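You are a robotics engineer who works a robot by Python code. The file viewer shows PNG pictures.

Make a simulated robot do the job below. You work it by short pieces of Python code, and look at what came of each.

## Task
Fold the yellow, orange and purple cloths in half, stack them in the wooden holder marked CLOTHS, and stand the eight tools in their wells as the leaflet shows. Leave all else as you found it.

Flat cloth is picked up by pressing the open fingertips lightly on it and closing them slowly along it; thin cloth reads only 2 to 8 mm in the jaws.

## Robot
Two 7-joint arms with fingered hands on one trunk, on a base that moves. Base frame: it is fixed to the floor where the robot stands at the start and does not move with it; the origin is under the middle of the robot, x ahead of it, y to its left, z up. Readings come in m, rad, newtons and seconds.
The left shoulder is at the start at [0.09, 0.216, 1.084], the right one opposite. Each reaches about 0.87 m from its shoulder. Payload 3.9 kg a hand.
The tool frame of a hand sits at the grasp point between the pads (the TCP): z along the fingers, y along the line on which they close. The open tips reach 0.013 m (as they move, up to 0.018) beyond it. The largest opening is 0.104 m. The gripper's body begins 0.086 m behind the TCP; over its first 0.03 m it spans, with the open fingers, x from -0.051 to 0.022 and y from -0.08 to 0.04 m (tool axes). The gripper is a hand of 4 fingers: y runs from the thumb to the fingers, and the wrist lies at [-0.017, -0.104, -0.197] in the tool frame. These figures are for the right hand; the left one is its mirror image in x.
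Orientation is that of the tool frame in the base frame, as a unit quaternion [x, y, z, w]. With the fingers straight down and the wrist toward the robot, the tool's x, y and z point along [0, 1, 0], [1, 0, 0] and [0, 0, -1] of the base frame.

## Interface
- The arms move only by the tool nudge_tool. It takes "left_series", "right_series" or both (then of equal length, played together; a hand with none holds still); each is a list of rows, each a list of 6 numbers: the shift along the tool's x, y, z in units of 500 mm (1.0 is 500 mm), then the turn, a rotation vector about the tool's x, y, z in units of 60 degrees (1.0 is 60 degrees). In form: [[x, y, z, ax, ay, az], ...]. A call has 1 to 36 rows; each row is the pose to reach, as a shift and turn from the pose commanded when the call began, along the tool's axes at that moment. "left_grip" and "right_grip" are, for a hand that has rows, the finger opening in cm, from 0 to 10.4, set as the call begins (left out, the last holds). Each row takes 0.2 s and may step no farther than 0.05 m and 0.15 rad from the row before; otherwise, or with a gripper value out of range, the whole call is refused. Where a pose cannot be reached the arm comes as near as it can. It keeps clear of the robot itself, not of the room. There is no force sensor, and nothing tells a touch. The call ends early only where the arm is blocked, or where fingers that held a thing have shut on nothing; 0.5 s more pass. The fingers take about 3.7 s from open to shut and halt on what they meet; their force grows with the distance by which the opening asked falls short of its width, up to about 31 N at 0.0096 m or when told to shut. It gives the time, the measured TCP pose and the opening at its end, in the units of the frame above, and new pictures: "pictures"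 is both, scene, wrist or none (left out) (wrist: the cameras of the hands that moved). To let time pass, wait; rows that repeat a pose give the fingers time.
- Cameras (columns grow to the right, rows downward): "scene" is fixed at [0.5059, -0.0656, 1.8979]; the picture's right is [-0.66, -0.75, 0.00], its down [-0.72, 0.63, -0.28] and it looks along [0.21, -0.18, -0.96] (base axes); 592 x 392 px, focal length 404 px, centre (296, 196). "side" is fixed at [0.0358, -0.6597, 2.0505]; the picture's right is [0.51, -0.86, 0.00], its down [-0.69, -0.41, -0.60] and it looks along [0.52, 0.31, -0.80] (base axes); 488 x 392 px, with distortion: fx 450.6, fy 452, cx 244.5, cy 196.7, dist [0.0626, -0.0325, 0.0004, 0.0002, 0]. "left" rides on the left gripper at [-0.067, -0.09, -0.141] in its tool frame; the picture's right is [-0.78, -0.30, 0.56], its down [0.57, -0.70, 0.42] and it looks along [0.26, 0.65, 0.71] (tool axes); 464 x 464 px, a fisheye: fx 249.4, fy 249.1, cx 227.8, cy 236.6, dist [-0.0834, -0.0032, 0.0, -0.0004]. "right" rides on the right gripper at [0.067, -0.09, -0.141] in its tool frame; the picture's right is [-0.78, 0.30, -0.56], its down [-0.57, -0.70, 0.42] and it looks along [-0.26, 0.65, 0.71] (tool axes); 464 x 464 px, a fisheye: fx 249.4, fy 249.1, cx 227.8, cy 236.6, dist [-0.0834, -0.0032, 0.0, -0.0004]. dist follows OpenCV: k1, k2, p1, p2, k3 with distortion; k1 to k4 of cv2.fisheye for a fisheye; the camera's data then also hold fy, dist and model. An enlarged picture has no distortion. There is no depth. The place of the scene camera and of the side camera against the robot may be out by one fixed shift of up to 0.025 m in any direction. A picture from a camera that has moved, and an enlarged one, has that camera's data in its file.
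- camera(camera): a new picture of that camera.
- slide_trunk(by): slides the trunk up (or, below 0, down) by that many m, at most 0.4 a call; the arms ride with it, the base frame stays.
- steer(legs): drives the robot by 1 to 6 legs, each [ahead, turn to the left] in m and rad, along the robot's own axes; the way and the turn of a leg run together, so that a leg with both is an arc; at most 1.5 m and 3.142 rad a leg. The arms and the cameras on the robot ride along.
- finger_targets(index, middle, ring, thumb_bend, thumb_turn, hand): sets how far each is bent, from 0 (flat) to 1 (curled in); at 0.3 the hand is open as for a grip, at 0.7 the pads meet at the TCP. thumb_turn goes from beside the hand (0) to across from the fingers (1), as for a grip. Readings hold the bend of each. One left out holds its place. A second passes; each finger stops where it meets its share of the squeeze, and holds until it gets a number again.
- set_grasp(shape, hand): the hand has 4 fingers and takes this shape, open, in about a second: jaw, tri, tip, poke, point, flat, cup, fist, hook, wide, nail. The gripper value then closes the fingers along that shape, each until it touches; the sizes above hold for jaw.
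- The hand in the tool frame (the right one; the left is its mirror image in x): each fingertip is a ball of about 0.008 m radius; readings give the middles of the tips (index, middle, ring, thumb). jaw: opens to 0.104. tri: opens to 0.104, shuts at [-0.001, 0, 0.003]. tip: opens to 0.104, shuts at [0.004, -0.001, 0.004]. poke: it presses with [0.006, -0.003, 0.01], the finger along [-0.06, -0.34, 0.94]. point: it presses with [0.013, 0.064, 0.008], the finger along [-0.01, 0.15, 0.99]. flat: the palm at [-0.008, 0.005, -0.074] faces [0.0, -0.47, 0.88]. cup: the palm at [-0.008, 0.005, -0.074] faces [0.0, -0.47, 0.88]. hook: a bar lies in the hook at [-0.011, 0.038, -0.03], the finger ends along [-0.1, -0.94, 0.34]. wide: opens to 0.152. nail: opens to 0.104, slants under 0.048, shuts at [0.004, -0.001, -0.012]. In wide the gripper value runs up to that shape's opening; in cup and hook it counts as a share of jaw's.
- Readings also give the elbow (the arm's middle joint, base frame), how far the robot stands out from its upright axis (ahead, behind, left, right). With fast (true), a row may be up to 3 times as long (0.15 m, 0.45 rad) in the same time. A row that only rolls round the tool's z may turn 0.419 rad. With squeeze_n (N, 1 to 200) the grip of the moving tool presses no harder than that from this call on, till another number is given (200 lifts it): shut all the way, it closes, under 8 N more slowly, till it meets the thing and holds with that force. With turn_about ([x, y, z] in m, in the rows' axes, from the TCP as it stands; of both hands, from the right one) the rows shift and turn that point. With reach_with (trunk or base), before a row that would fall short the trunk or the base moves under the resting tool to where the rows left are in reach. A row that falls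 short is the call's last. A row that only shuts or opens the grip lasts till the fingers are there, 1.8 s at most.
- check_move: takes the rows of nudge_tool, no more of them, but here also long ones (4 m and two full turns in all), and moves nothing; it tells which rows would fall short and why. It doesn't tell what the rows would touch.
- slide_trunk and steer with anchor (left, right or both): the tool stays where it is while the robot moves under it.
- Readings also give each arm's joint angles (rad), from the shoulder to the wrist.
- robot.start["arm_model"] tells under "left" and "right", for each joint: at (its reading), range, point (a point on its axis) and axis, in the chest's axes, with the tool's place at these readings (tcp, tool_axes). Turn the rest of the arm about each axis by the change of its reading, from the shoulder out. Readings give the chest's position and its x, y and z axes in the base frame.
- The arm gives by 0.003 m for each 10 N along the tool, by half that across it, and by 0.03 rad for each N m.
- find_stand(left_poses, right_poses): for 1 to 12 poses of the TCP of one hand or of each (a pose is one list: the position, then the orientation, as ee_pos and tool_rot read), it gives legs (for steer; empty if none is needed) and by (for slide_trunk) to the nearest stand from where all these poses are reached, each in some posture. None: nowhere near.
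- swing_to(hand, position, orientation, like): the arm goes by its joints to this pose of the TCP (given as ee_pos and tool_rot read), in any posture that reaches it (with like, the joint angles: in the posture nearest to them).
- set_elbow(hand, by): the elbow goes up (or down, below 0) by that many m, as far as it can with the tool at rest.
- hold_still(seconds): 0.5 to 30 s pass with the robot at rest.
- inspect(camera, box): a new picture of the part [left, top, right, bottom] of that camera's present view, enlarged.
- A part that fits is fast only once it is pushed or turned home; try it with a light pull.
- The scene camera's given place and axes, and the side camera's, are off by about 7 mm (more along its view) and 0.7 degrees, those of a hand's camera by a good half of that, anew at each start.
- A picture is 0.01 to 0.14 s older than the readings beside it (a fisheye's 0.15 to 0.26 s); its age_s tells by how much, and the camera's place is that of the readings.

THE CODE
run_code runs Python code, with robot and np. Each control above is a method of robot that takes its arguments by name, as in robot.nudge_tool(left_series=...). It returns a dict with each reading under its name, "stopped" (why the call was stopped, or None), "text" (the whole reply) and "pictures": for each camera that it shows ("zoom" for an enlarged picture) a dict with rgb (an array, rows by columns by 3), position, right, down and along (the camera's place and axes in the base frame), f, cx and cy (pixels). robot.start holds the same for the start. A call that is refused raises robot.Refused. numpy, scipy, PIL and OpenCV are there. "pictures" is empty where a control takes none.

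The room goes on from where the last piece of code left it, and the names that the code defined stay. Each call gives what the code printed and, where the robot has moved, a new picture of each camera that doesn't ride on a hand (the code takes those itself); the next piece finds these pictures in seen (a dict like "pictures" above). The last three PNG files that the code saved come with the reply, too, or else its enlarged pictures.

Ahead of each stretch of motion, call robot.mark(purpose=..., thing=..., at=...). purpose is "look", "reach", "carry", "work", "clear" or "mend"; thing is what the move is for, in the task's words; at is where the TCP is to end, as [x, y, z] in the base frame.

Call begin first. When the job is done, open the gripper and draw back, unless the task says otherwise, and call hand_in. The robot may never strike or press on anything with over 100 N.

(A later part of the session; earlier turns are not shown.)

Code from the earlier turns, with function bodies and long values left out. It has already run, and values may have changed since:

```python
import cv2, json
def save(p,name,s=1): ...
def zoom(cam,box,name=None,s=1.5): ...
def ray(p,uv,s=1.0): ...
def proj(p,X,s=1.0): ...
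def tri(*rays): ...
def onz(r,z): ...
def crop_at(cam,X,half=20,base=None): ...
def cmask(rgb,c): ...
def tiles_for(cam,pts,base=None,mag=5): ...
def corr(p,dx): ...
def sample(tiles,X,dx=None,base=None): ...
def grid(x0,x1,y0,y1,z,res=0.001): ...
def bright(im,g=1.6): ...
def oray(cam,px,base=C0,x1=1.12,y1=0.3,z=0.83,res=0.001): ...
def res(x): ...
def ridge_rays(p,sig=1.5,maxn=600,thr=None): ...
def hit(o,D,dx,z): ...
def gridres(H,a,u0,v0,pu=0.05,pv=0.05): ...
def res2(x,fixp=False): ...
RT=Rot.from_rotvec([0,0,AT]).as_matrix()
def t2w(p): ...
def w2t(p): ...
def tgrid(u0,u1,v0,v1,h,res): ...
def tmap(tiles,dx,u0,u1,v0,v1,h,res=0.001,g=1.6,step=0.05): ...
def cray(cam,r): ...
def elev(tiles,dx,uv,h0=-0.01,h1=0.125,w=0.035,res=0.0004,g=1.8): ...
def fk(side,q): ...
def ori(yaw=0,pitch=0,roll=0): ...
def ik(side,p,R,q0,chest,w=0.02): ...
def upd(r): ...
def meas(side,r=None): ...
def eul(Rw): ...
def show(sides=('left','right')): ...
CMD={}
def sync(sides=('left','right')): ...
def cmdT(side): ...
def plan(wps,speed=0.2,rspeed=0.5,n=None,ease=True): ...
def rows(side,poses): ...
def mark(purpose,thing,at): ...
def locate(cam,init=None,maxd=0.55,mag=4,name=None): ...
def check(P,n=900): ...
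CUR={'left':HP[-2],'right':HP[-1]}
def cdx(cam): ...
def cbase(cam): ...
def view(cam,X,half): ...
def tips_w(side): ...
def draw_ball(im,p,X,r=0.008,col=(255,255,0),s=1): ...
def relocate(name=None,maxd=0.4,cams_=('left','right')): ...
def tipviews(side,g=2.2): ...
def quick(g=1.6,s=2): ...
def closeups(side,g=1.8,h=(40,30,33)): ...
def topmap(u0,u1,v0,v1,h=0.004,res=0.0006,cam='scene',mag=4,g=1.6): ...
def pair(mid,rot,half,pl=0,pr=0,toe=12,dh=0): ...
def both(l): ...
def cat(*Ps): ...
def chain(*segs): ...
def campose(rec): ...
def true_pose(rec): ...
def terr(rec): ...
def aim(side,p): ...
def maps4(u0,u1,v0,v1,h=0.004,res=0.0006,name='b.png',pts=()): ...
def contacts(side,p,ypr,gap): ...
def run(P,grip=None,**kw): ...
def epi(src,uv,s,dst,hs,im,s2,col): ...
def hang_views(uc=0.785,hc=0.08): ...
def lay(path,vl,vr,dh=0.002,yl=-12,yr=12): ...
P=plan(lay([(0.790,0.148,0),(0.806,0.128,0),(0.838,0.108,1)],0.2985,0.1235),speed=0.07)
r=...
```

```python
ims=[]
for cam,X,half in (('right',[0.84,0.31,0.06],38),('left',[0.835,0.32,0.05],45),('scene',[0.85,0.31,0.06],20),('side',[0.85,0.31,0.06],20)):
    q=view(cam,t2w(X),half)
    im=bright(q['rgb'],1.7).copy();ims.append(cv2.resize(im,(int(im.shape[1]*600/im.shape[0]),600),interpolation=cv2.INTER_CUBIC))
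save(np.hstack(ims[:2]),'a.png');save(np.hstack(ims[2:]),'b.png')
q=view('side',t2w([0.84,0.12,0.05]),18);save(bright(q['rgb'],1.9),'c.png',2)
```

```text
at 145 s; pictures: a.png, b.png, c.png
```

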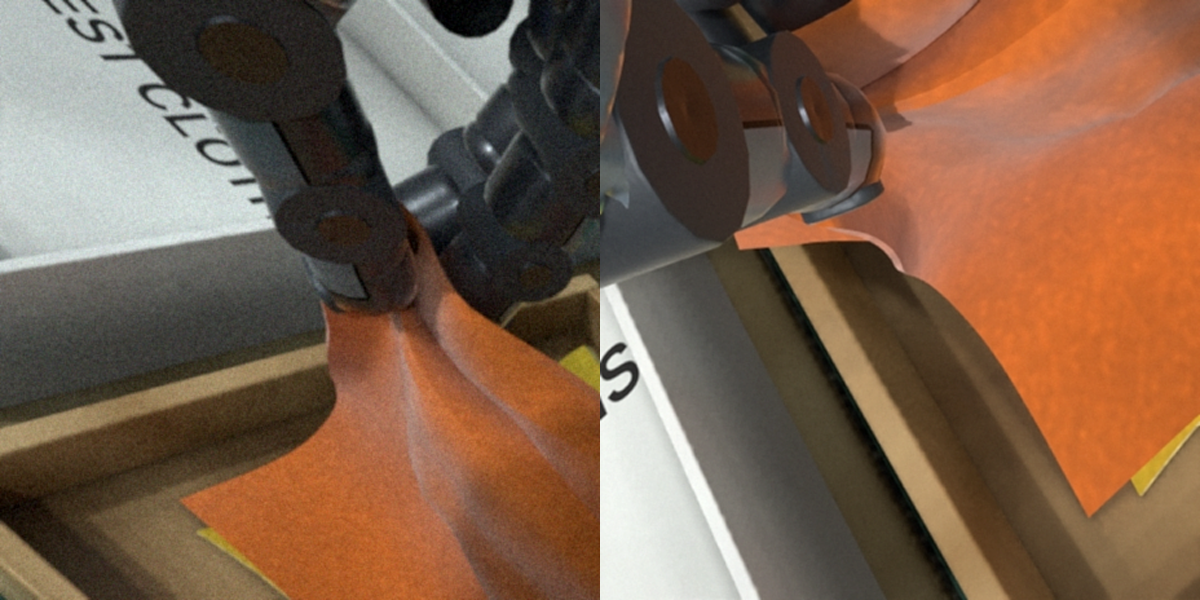

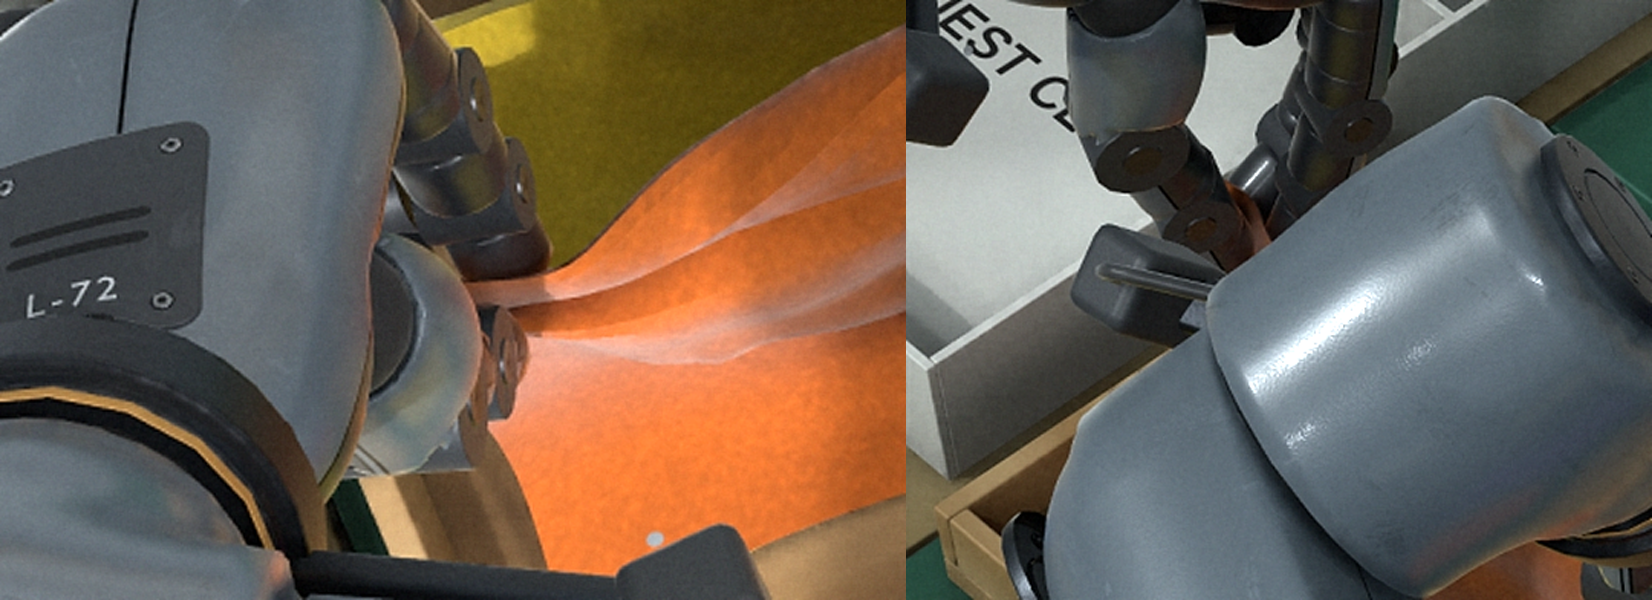

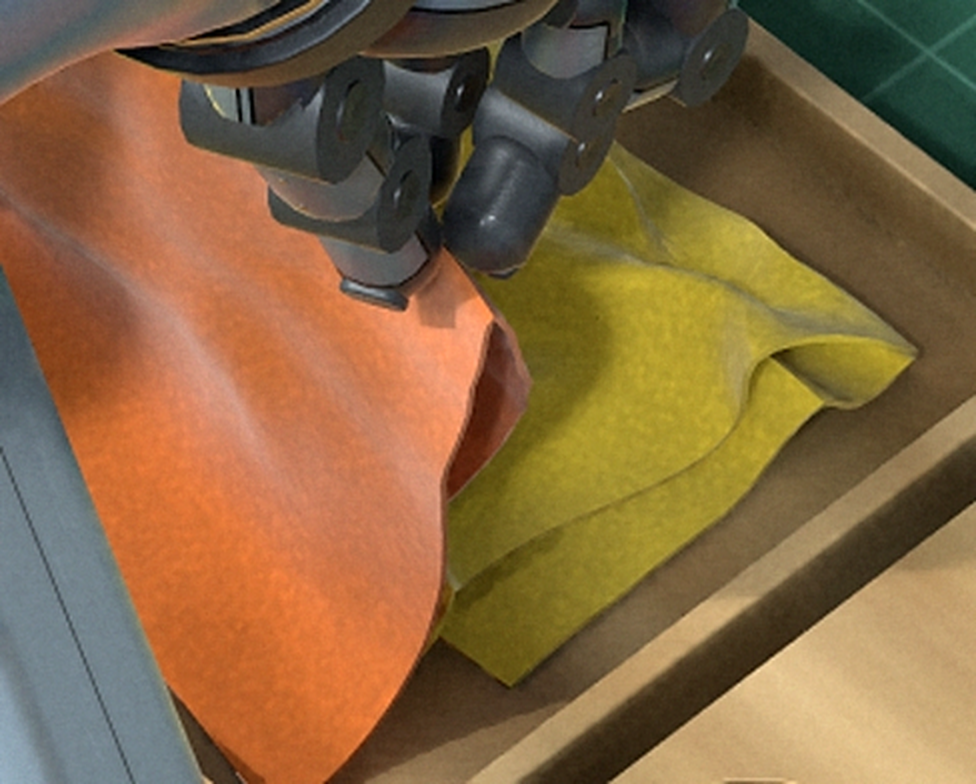

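```python
mark('mend','orange cloth',(0.824,0.3035,0.136))
path=[(0.822,0.000,0.145),(0.816,-0.012,0.172),(0.816,-0.034,0.168),(0.818,-0.030,0.150),(0.821,-0.012,0.141),(0.824,0.004,0.136)]
W={'left':[((u,0.2995+dv,h+0.001),(-12,0,0)) for u,dv,h in path],'right':[((u,0.1230+dv,h),(12,0,0)) for u,dv,h in path]}
P=plan(W,speed=0.06)
r=check(P,200)
if 'every row is in reach' in r['text']: r=run(P)
show()
relocate(maxd=0.45)
hang_views(0.81,0.04)
maps4(0.74,0.96,0.05,0.37,h=0.015,res=0.0005,name='c.png')
```

```text
check(16 rows): every row is in reach
left 16 rows; meas-cmd mm (table axes) [ 1.2 -0.2 -1.8] rot deg [ 0.08 -0.08 -0.05]
right 16 rows; meas-cmd mm (table axes) [ 0.1 -0.7 -1. ] rot deg [ 0.13 -0.22 -0.23]
t 148.9 stopped None base [0.1792, -0.04, -0.251] chest [0.1827 0.0045 0.3886]
left tcp [0.8252 0.3033 0.1352] ypr [-12.    0.1   0.1] gap 0.0 elbow [0.4  0.46 0.28] q [0.541, 1.04, -0.496, 1.784, 0.922, -1.124, 0.421]
    bend [0.7, 0.71, 1.0, 0.69, 1.0] tips [[-0.0066, 0.0039, 0.0032], [0.0111, 0.0023, 0.0042], [0.0299, -0.0055, -0.0631], [-0.0003, -0.0123, 0.0026]]
right tcp [0.8241 0.1263 0.135 ] ypr [11.8  0.2  0.1] gap 0.0 elbow [ 0.53 -0.2   0.27] q [1.077, 0.19, -0.993, 1.351, 0.466, -1.354, 1.014]
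    bend [0.71, 0.73, 1.0, 0.65, 1.0] tips [[0.007, 0.0014, 0.0044], [-0.0113, -0.0035, 0.0021], [-0.0302, -0.0047, -0.0648], [-0.0003, -0.015, 0.0023]]
left pts 3663 inl 0.98 dpos(table) mm [-0.5  1.4 -4.4] drot(table) mrad [10.6 11.5  1.1] | tool axes [ 1.3 -0.8  4.4] [13.5  7.9 -1. ] sd [0.04 0.04 0.03 0.15 0.13 0.06]
right pts 3686 inl 0.99 dpos(table) mm [-4.2  4.   3.3] drot(table) mrad [-1.6 12.8 10.9] | tool axes [ 4.8 -3.3 -3.3] [ 12.8   1.1 -10.9] sd [0.04 0.04 0.03 0.12 0.11 0.05]
at 149 s; pictures: scene, side, b.png, c.png
```

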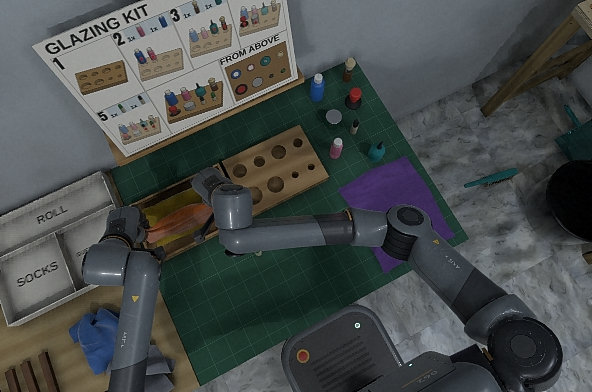

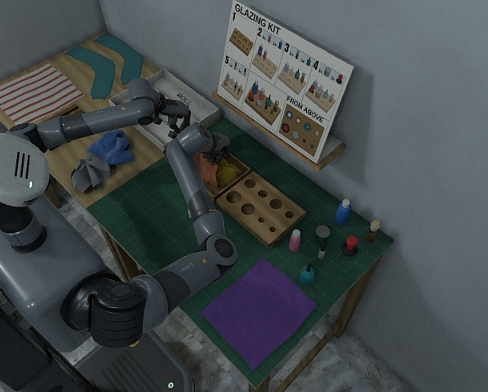

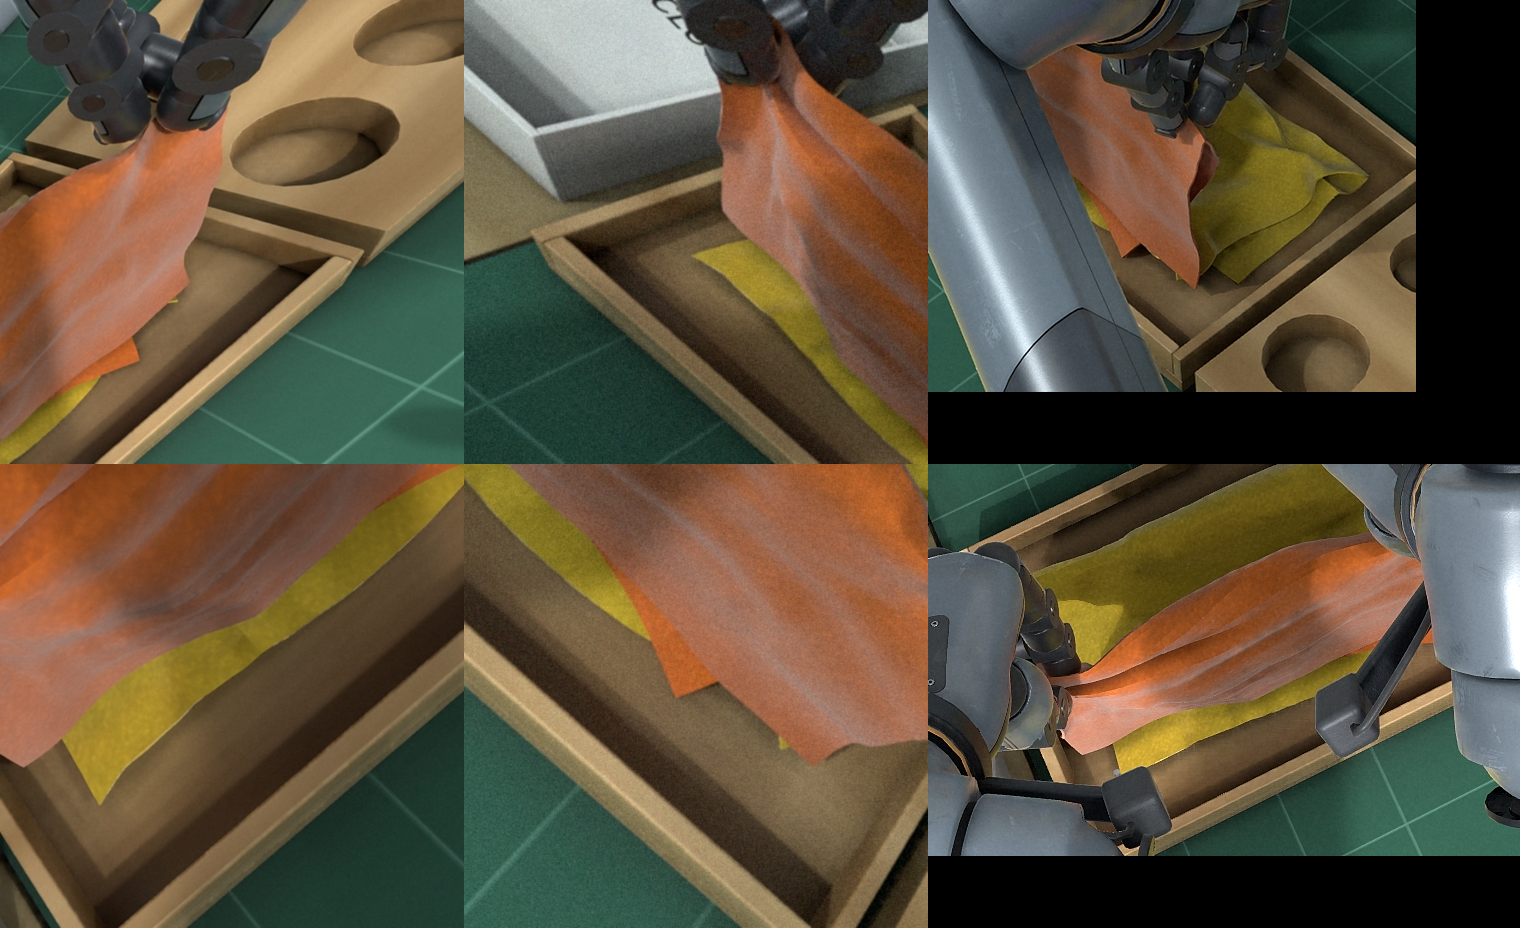

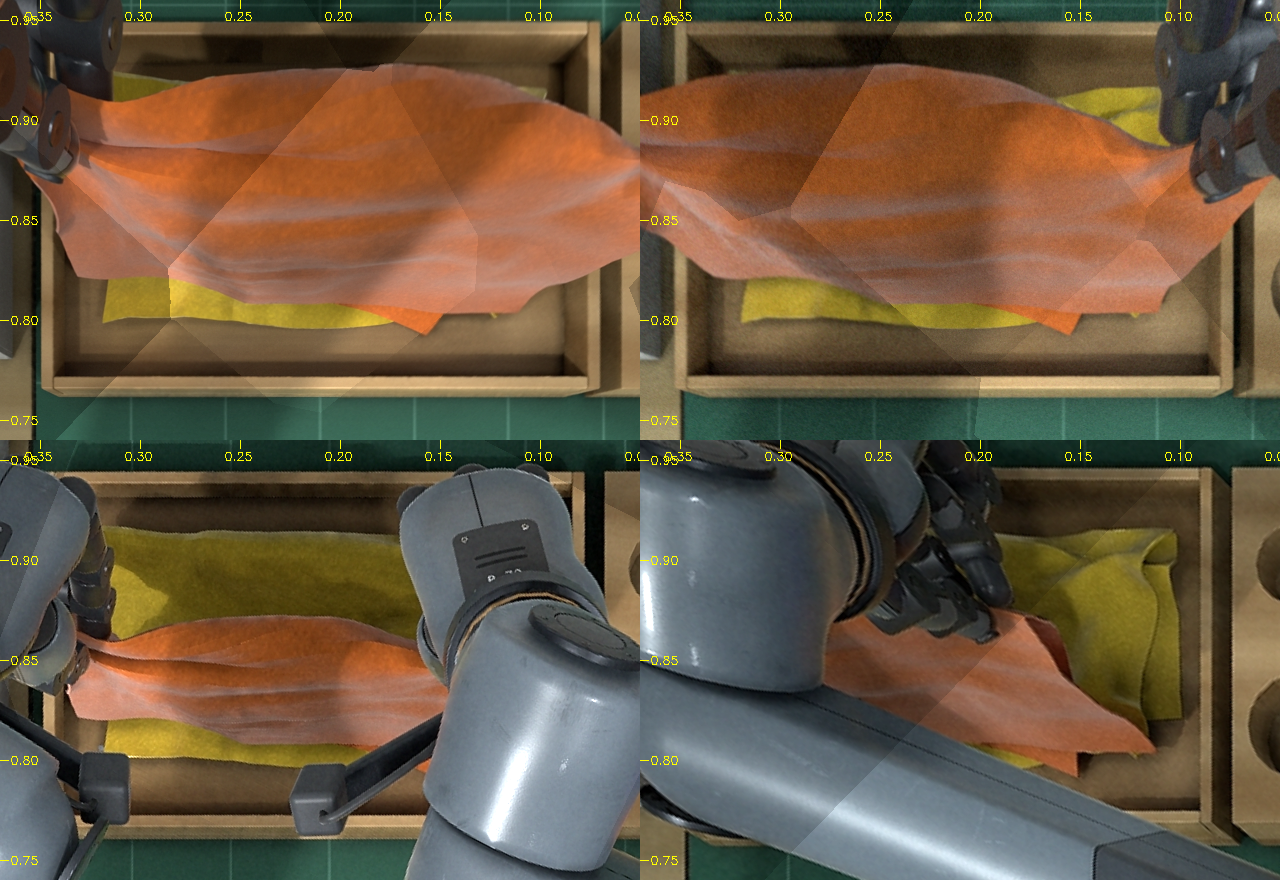

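```python
mark('carry','orange cloth',(0.89,0.297,0.046))
path=[(0.823,0.001,0.119),(0.846,-0.002,0.092),(0.876,-0.003,0.062),(0.890,-0.003,0.046)]
W={'left':[((u,0.2990+dv,h),(-12,0,0)) for u,dv,h in path],'right':[((u,0.1245+dv,h+0.003),(12,0,0)) for u,dv,h in path]}
P=plan(W,speed=0.07)
r=check(P,200)
if 'every row is in reach' in r['text']: r=run(P)
show()
relocate(maxd=0.45)
maps4(0.74,0.96,0.05,0.37,h=0.02,res=0.0005,name='c.png')
def left_end(X=(0.875,0.305,0.03)):
    ims=[]
    for cam,half in (('right',40),('left',55),('scene',20),('side',20)):
        q=view(cam,t2w(X),half);globals()['E_'+cam]=q
        im=bright(q['rgb'],1.7).copy();ims.append(cv2.resize(im,(int(im.shape[1]*600/im.shape[0]),600),interpolation=cv2.INTER_CUBIC))
    save(np.hstack(ims[:2]),'a.png');save(np.hstack(ims[2:]),'b.png')
left_end()
```

```text
check(11 rows): every row is in reach
left 11 rows; meas-cmd mm (table axes) [ 0.7 -0.4 -1.7] rot deg [ 0.    0.   -0.05]
right 11 rows; meas-cmd mm (table axes) [-0.4 -0.4 -1.4] rot deg [ 0.2  -0.12 -0.23]
t 151.9 stopped None base [0.1792, -0.04, -0.251] chest [0.1826 0.0045 0.3885]
left tcp [0.8907 0.2956 0.0443] ypr [-12.  -0.   0.] gap 0.0 elbow [0.45 0.4  0.25] q [0.679, 0.799, -0.648, 1.351, 0.85, -0.937, 0.286]
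    bend [0.7, 0.71, 1.0, 0.69, 1.0] tips [[-0.0066, 0.0039, 0.0032], [0.0111, 0.0023, 0.0042], [0.0299, -0.0055, -0.0631], [-0.0003, -0.0123, 0.0026]]
right tcp [0.8896 0.1211 0.0476] ypr [11.8  0.2  0.2] gap 0.0 elbow [ 0.52 -0.14  0.27] q [1.145, 0.026, -1.075, 0.808, 0.529, -0.986, 0.916]
    bend [0.71, 0.73, 1.0, 0.65, 1.0] tips [[0.007, 0.0014, 0.0044], [-0.0113, -0.0035, 0.0021], [-0.0302, -0.0047, -0.0648], [-0.0003, -0.015, 0.0023]]
left pts 2784 inl 0.98 dpos(table) mm [-1.7  1.5 -5.2] drot(table) mrad [12.4 11.4 -0.2] | tool axes [ 1.1 -2.   5.2] [13.7  9.7  0.2] sd [0.06 0.03 0.03 0.14 0.23 0.08]
right pts 3270 inl 1.00 dpos(table) mm [-4.7  4.5  3. ] drot(table) mrad [-2.7 13.3 10.8] | tool axes [ 5.4 -3.7 -3. ] [ 13.6   0.1 -10.8] sd [0.04 0.03 0.02 0.11 0.13 0.07]
at 152 s; pictures: scene, side, c.png, a.png, b.png
```

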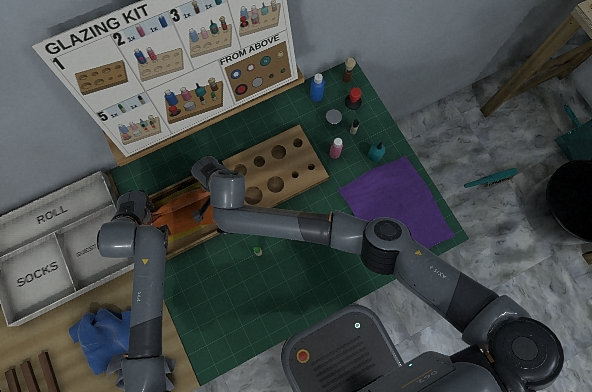

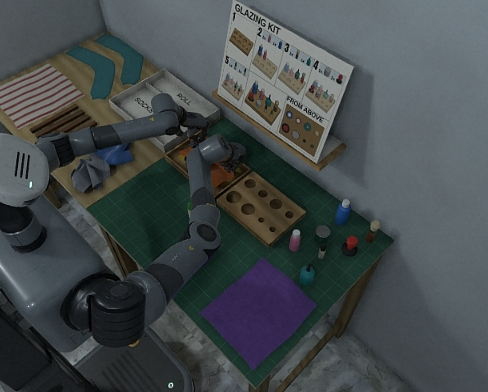

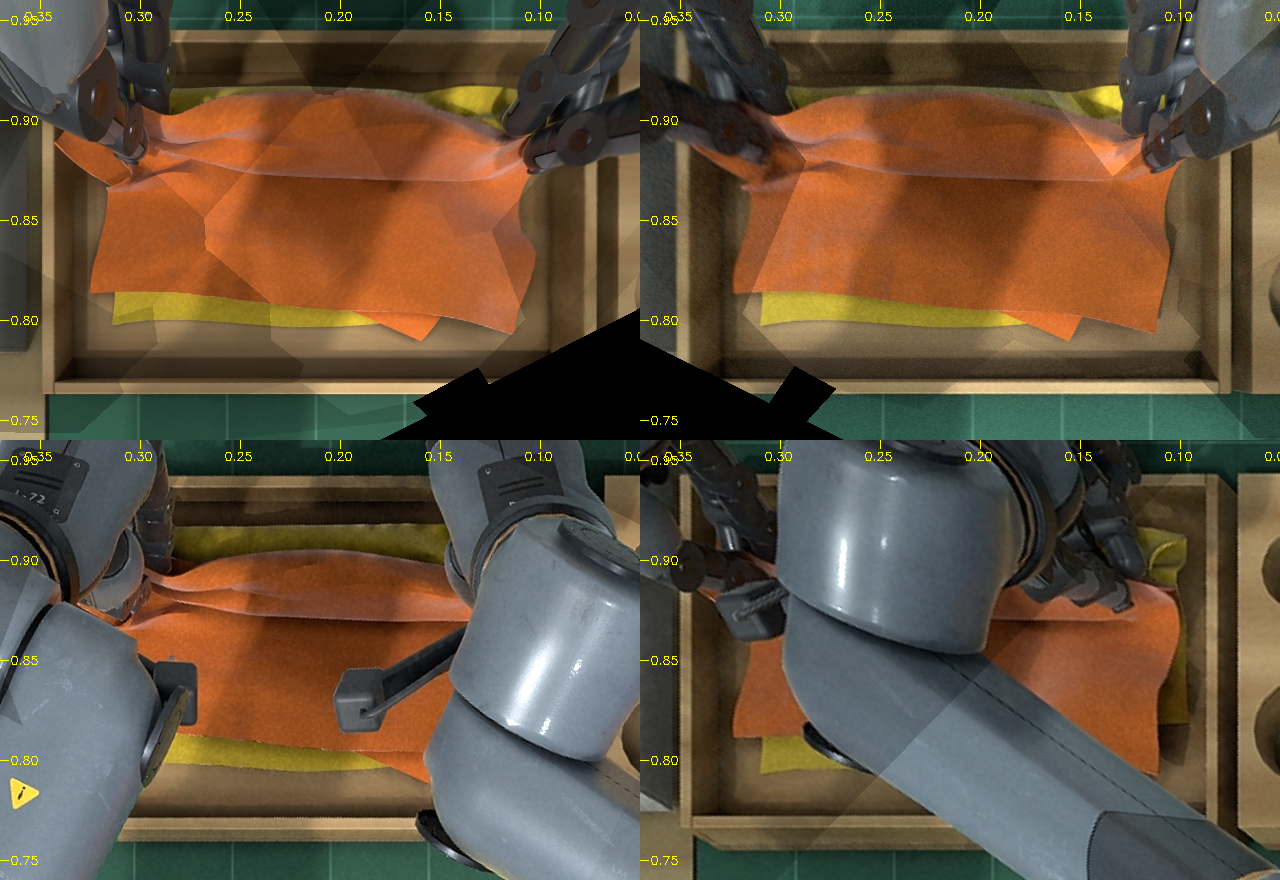

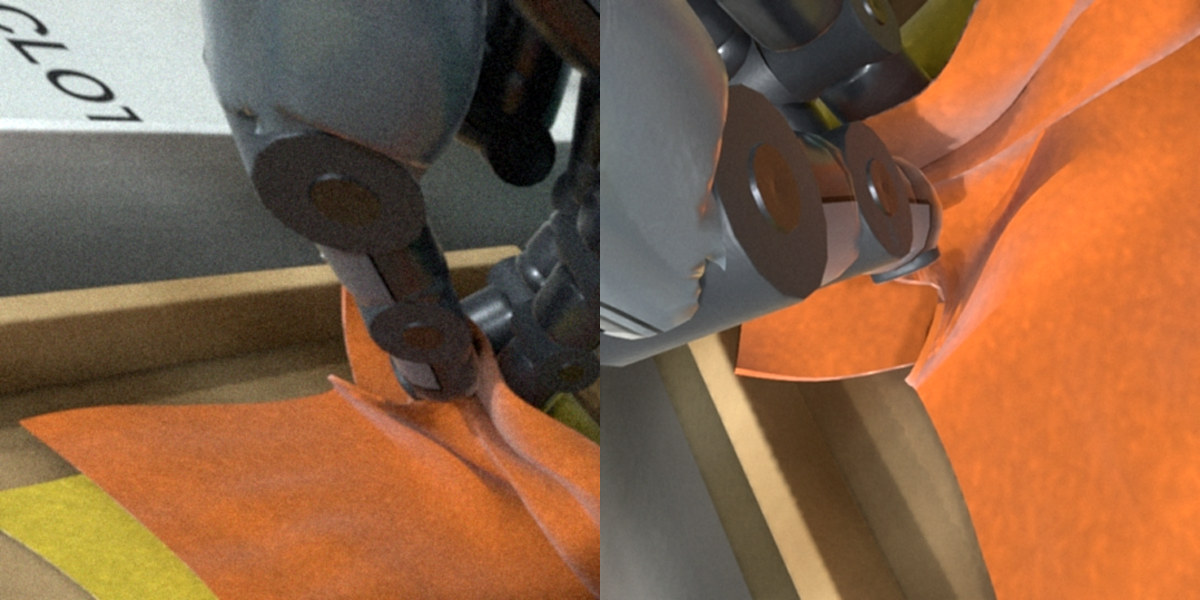

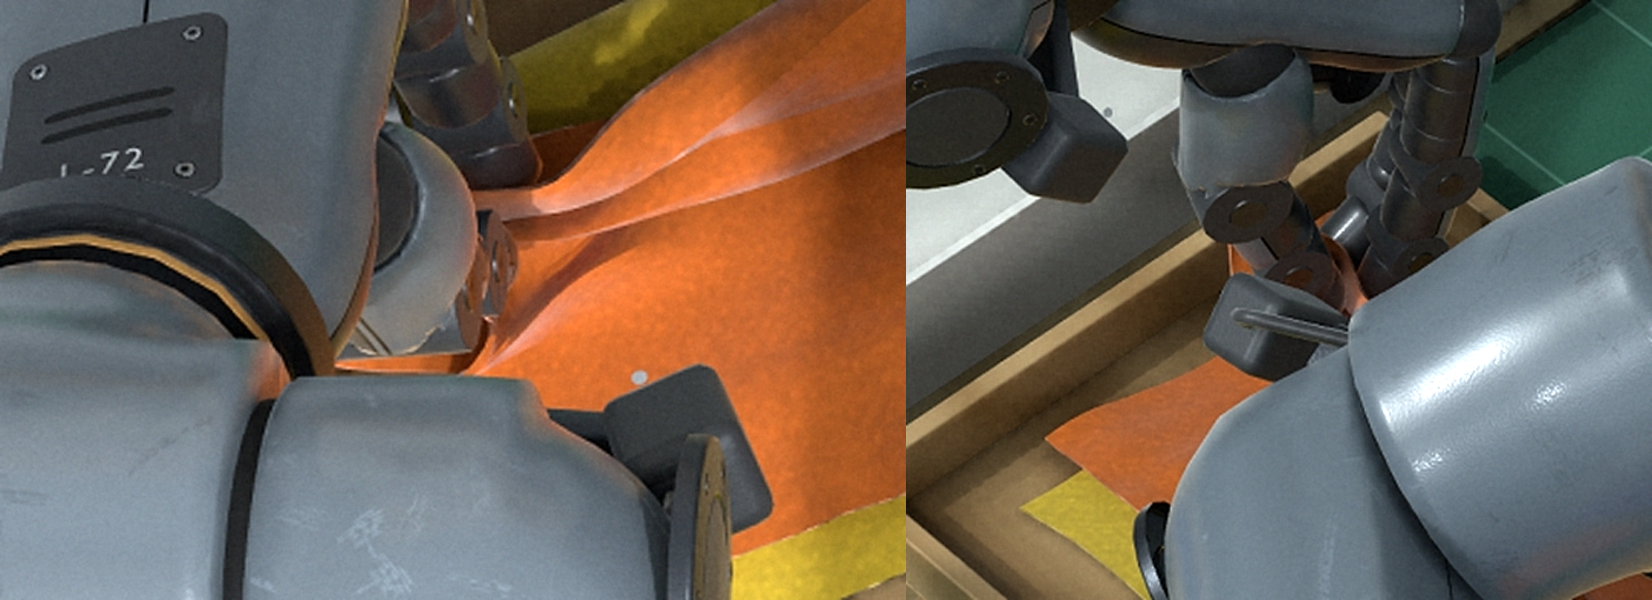

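```python
mark('mend','orange cloth',(0.905,0.296,0.047))
P=plan({'left':[((0.904,0.296,0.047),(-12,0,0))],'right':[((0.897,0.1225,0.050),(12,0,0))]},n=3)
r=run(P)
left_end((0.885,0.305,0.03))
import shutil
r=run({'left':[CMD['left']]*3},grip=2.6)
show()
relocate(maxd=0.45)
maps4(0.78,0.96,0.19,0.37,h=0.025,res=0.0004,name='c.png')
left_end((0.89,0.30,0.03))
```

```text
left 3 rows; meas-cmd mm (table axes) [ 1.3  0.  -1.4] rot deg [-0.08 -0.08 -0.05]
right 3 rows; meas-cmd mm (table axes) [-0.1 -0.2 -1.2] rot deg [ 0.19 -0.12 -0.31]
left 3 rows; meas-cmd mm (table axes) [ 1.2  0.1 -1.6] rot deg [-0.08 -0.08 -0.05]
t 154.4 stopped None base [0.1792, -0.04, -0.251] chest [0.1826 0.0045 0.3885]
left tcp [0.9052 0.2961 0.0454] ypr [-12.    0.1  -0.1] gap 0.0257 elbow [0.46 0.39 0.25] q [0.728, 0.768, -0.658, 1.269, 0.869, -0.927, 0.25]
    bend [0.6, 0.6, 0.95, 0.6, 1.0] tips [[-0.0099, 0.0209, 0.0037], [0.0109, 0.0212, 0.0037], [0.0297, -0.0064, -0.0538], [-0.0002, -0.0218, 0.0034]]
right tcp [0.8969 0.122  0.0487] ypr [11.7  0.2  0.2] gap 0.0 elbow [ 0.52 -0.13  0.28] q [1.175, -0.003, -1.075, 0.731, 0.553, -0.956, 0.894]
    bend [0.71, 0.73, 1.0, 0.65, 1.0] tips [[0.007, 0.0014, 0.0044], [-0.0113, -0.0035, 0.0021], [-0.0302, -0.0047, -0.0648], [-0.0003, -0.015, 0.0023]]
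left pts 2387 inl 0.97 dpos(table) mm [-2.   1.4 -5. ] drot(table) mrad [12.4 10.  -0.3] | tool axes [ 1.  -2.2  5. ] [12.3 10.   0.3] sd [0.07 0.03 0.04 0.14 0.29 0.08]
right pts 3141 inl 0.99 dpos(table) mm [-5.   4.7  2.6] drot(table) mrad [-3.2 12.4 11.6] | tool axes [ 5.6 -4.  -2.6] [ 12.8  -0.6 -11.6] sd [0.05 0.03 0.02 0.12 0.16 0.07]
at 154 s; pictures: scene, side, c.png, a.png, b.png
```

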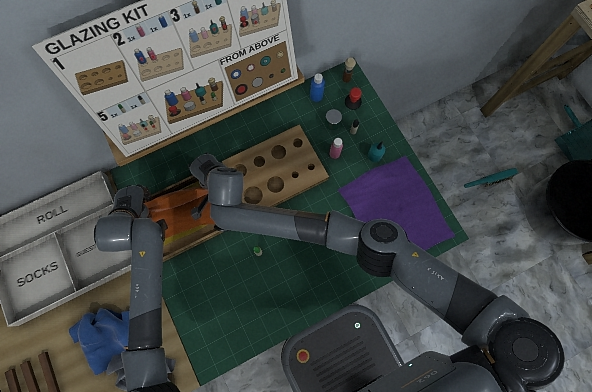

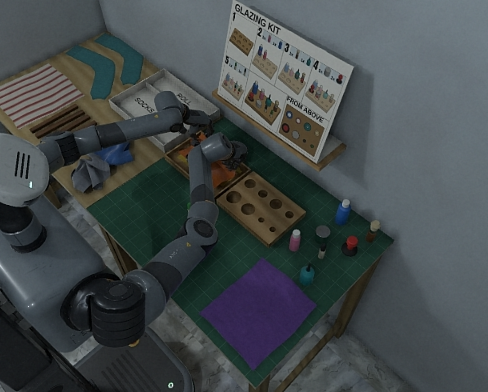

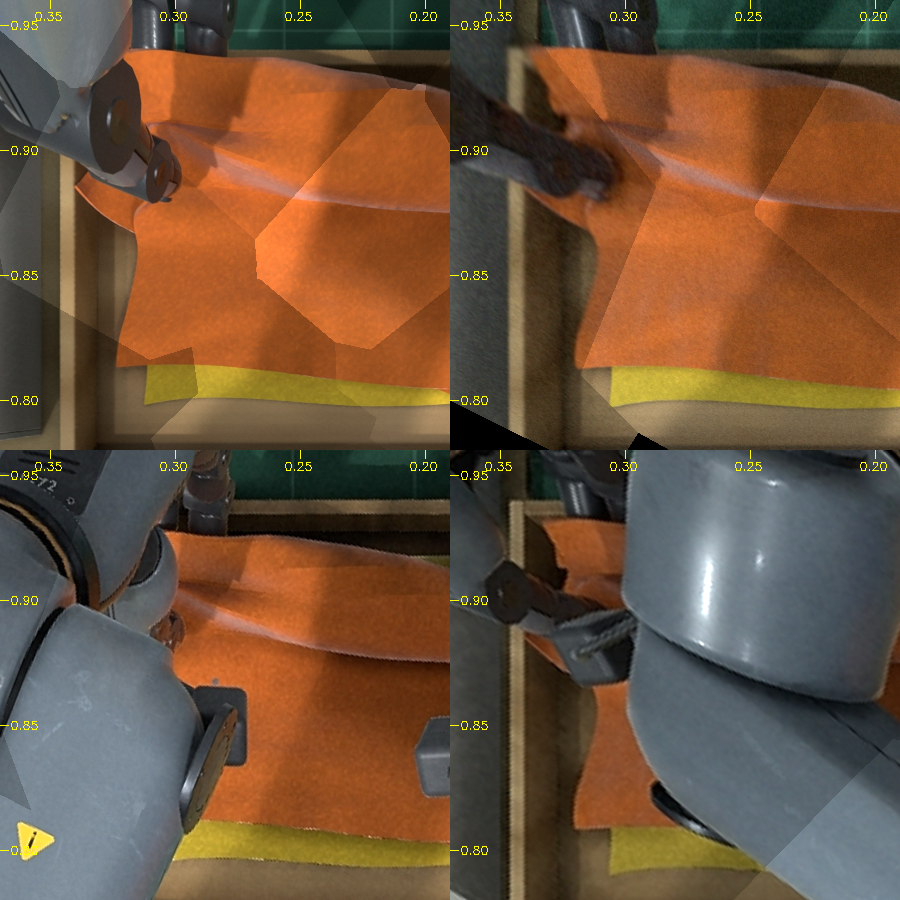

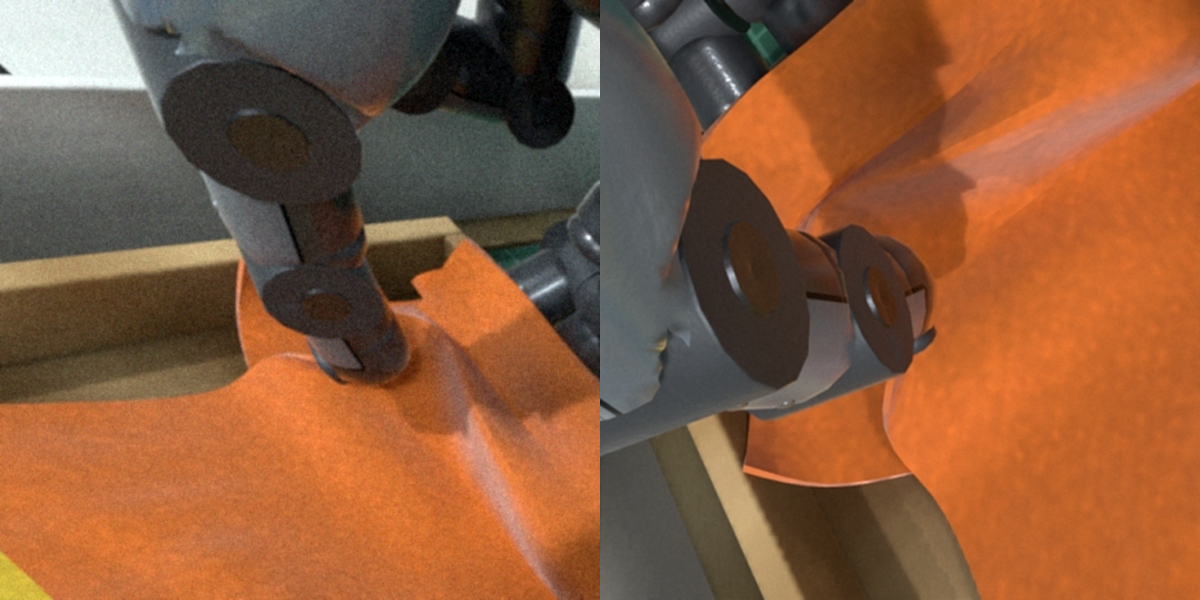

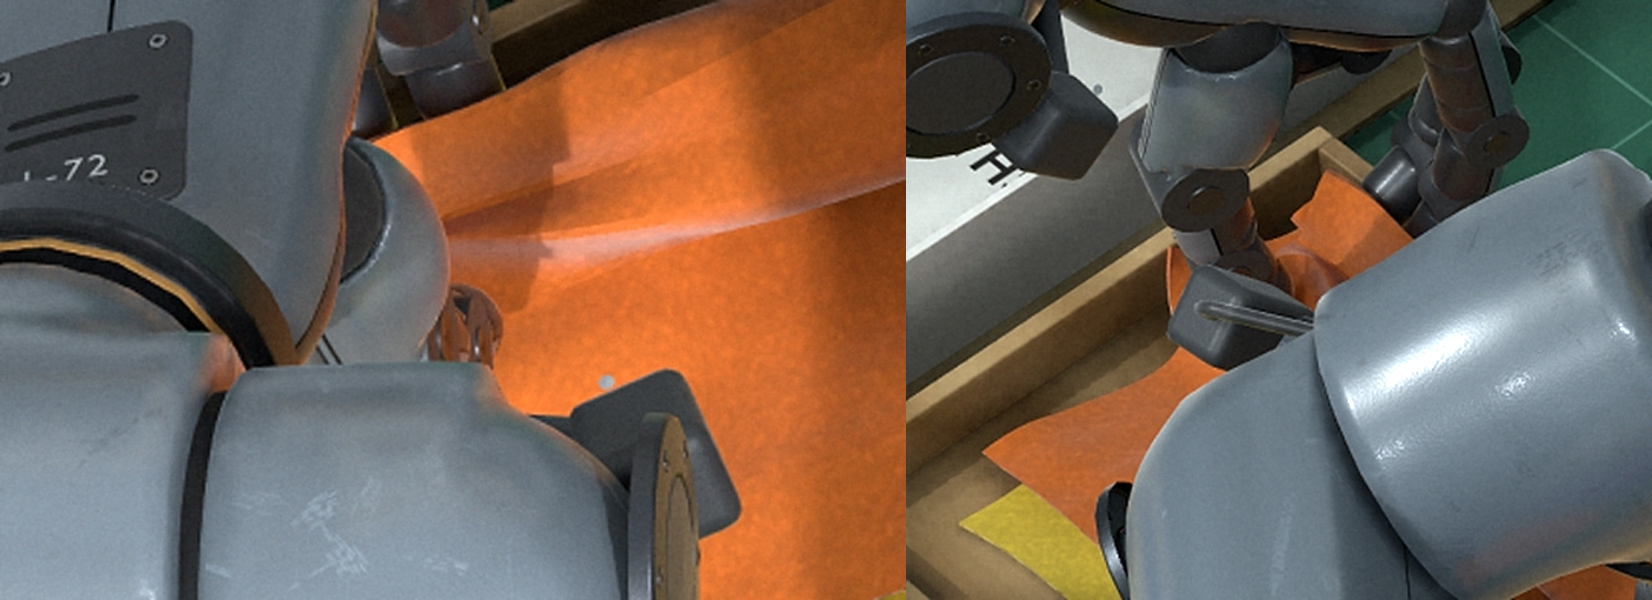

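```python
sr=600/464;ss=600/392
for nm,a,b in (('apex2',(465,238),(1328-906,173)),('k1',(440,268),(1314-906,200)),('k2',(412,275),(1292-906,216)),('trough',(420,297),(1296-906,228))):
    X,e=tri(ray(E_right,a,sr),ray(E_side,b,ss));print(nm,np.round(w2t(X),4),np.round(e,4))
def onv(r,v):
    o,d=r;o=w2t(o);d=d@RT;return o+d*(v-o[1])/d[1]
for a in ((100,404),(200,392),(250,368),(290,355),(400,305),(415,305),(420,297),(412,275),(440,268),(465,238)):
    print(a,np.round(onv(ray(E_right,a,sr),0.318),4))
print('TCP true',np.round(w2t(true_pose(CUR['left'])[0]),4))
ims=[]
for cam,half in (('right',26),('left',40),('side',12)):
    q=view(cam,t2w((0.908,0.30,0.032)),half);globals()['F_'+cam]=q
    im=bright(q['rgb'],1.9).copy();ims.append(cv2.resize(im,(int(im.shape[1]*600/im.shape[0]),600),interpolation=cv2.INTER_CUBIC))
save(np.hstack(ims),'a.png')
```

```text
apex2 [0.9124 0.3084 0.0551] [0.0005 0.0005]
k1 [0.9118 0.3143 0.0419] [0.0004 0.0004]
k2 [0.9044 0.314  0.0417] [0.0003 0.0003]
trough [0.9076 0.3161 0.0334] [0.0003 0.0003]
(100, 404) [0.8438 0.318  0.0192]
(200, 392) [0.8603 0.318  0.0165]
(250, 368) [0.8705 0.318  0.0201]
(290, 355) [0.8788 0.318  0.0214]
(400, 305) [0.9045 0.318  0.0296]
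(415, 305) [0.9083 0.318  0.0288]
(420, 297) [0.9095 0.318  0.0309]
(412, 275) [0.9074 0.318  0.0377]
(440, 268) [0.9145 0.318  0.0385]
(465, 238) [0.9206 0.318  0.0459]
TCP true [0.9042 0.2955 0.0436]
at 154 s; pictures: a.png
```

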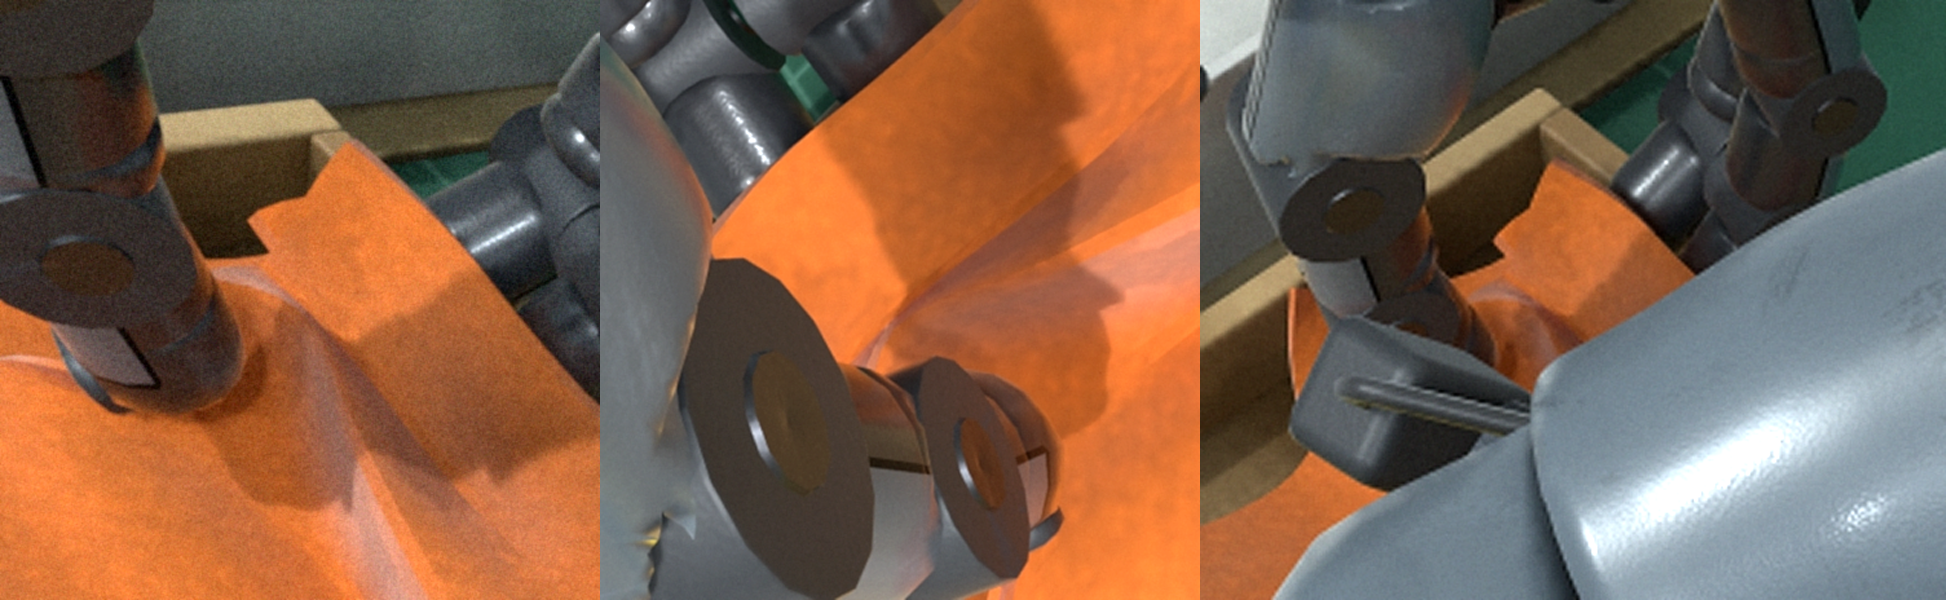

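```python
mark('mend','orange cloth',(0.908,0.296,0.041))
tg=aim('left',(0.9075,0.2955,0.0400));print(tg)
P=plan({'left':[(tg,(-12,8,0))]},n=2)
r=run(P)
r=run({'left':[CMD['left']]*6},grip=0)
show()
relocate(maxd=0.45)
left_end((0.90,0.30,0.03))
```

```text
[0.9073 0.296  0.0434]
left 2 rows; meas-cmd mm (table axes) [ 0.6 -0.  -1.7] rot deg [-0.03  0.24 -0.03]
left 6 rows; meas-cmd mm (table axes) [ 0.9 -0.1 -1.9] rot deg [-0.04  0.24  0.13]
t 158.0 stopped None base [0.1792, -0.04, -0.251] chest [0.1826 0.0045 0.3886]
left tcp [0.9082 0.2959 0.0415] ypr [-11.9   7.8  -0.1] gap 0.0 elbow [0.44 0.4  0.24] q [0.641, 0.792, -0.646, 1.34, 0.787, -0.771, 0.309]
    bend [0.69, 0.7, 1.0, 0.7, 1.0] tips [[-0.0072, 0.0038, 0.0041], [0.0104, 0.0054, 0.0049], [0.0296, -0.0051, -0.0637], [0.0, -0.0127, 0.0039]]
right tcp [0.8969 0.1221 0.0488] ypr [11.7  0.2  0.2] gap 0.0 elbow [ 0.52 -0.13  0.28] q [1.175, -0.003, -1.075, 0.731, 0.553, -0.955, 0.894]
    bend [0.71, 0.73, 1.0, 0.65, 1.0] tips [[0.007, 0.0014, 0.0044], [-0.0113, -0.0035, 0.0021], [-0.0302, -0.0047, -0.0648], [-0.0003, -0.015, 0.0023]]
left pts 2453 inl 0.95 dpos(table) mm [-1.7  1.1 -5.4] drot(table) mrad [14.   9.7  0.3] | tool axes [ 0.7 -2.6  5.1] [12.3 11.6  1.3] sd [0.12 0.03 0.06 0.14 0.33 0.11]
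right pts 2864 inl 0.99 dpos(table) mm [-5.1  4.7  2.5] drot(table) mrad [-3.4 12.4 11.6] | tool axes [ 5.7 -4.  -2.5] [ 12.8  -0.8 -11.6] sd [0.05 0.03 0.02 0.12 0.16 0.07]
at 158 s; pictures: scene, side, a.png, b.png
```

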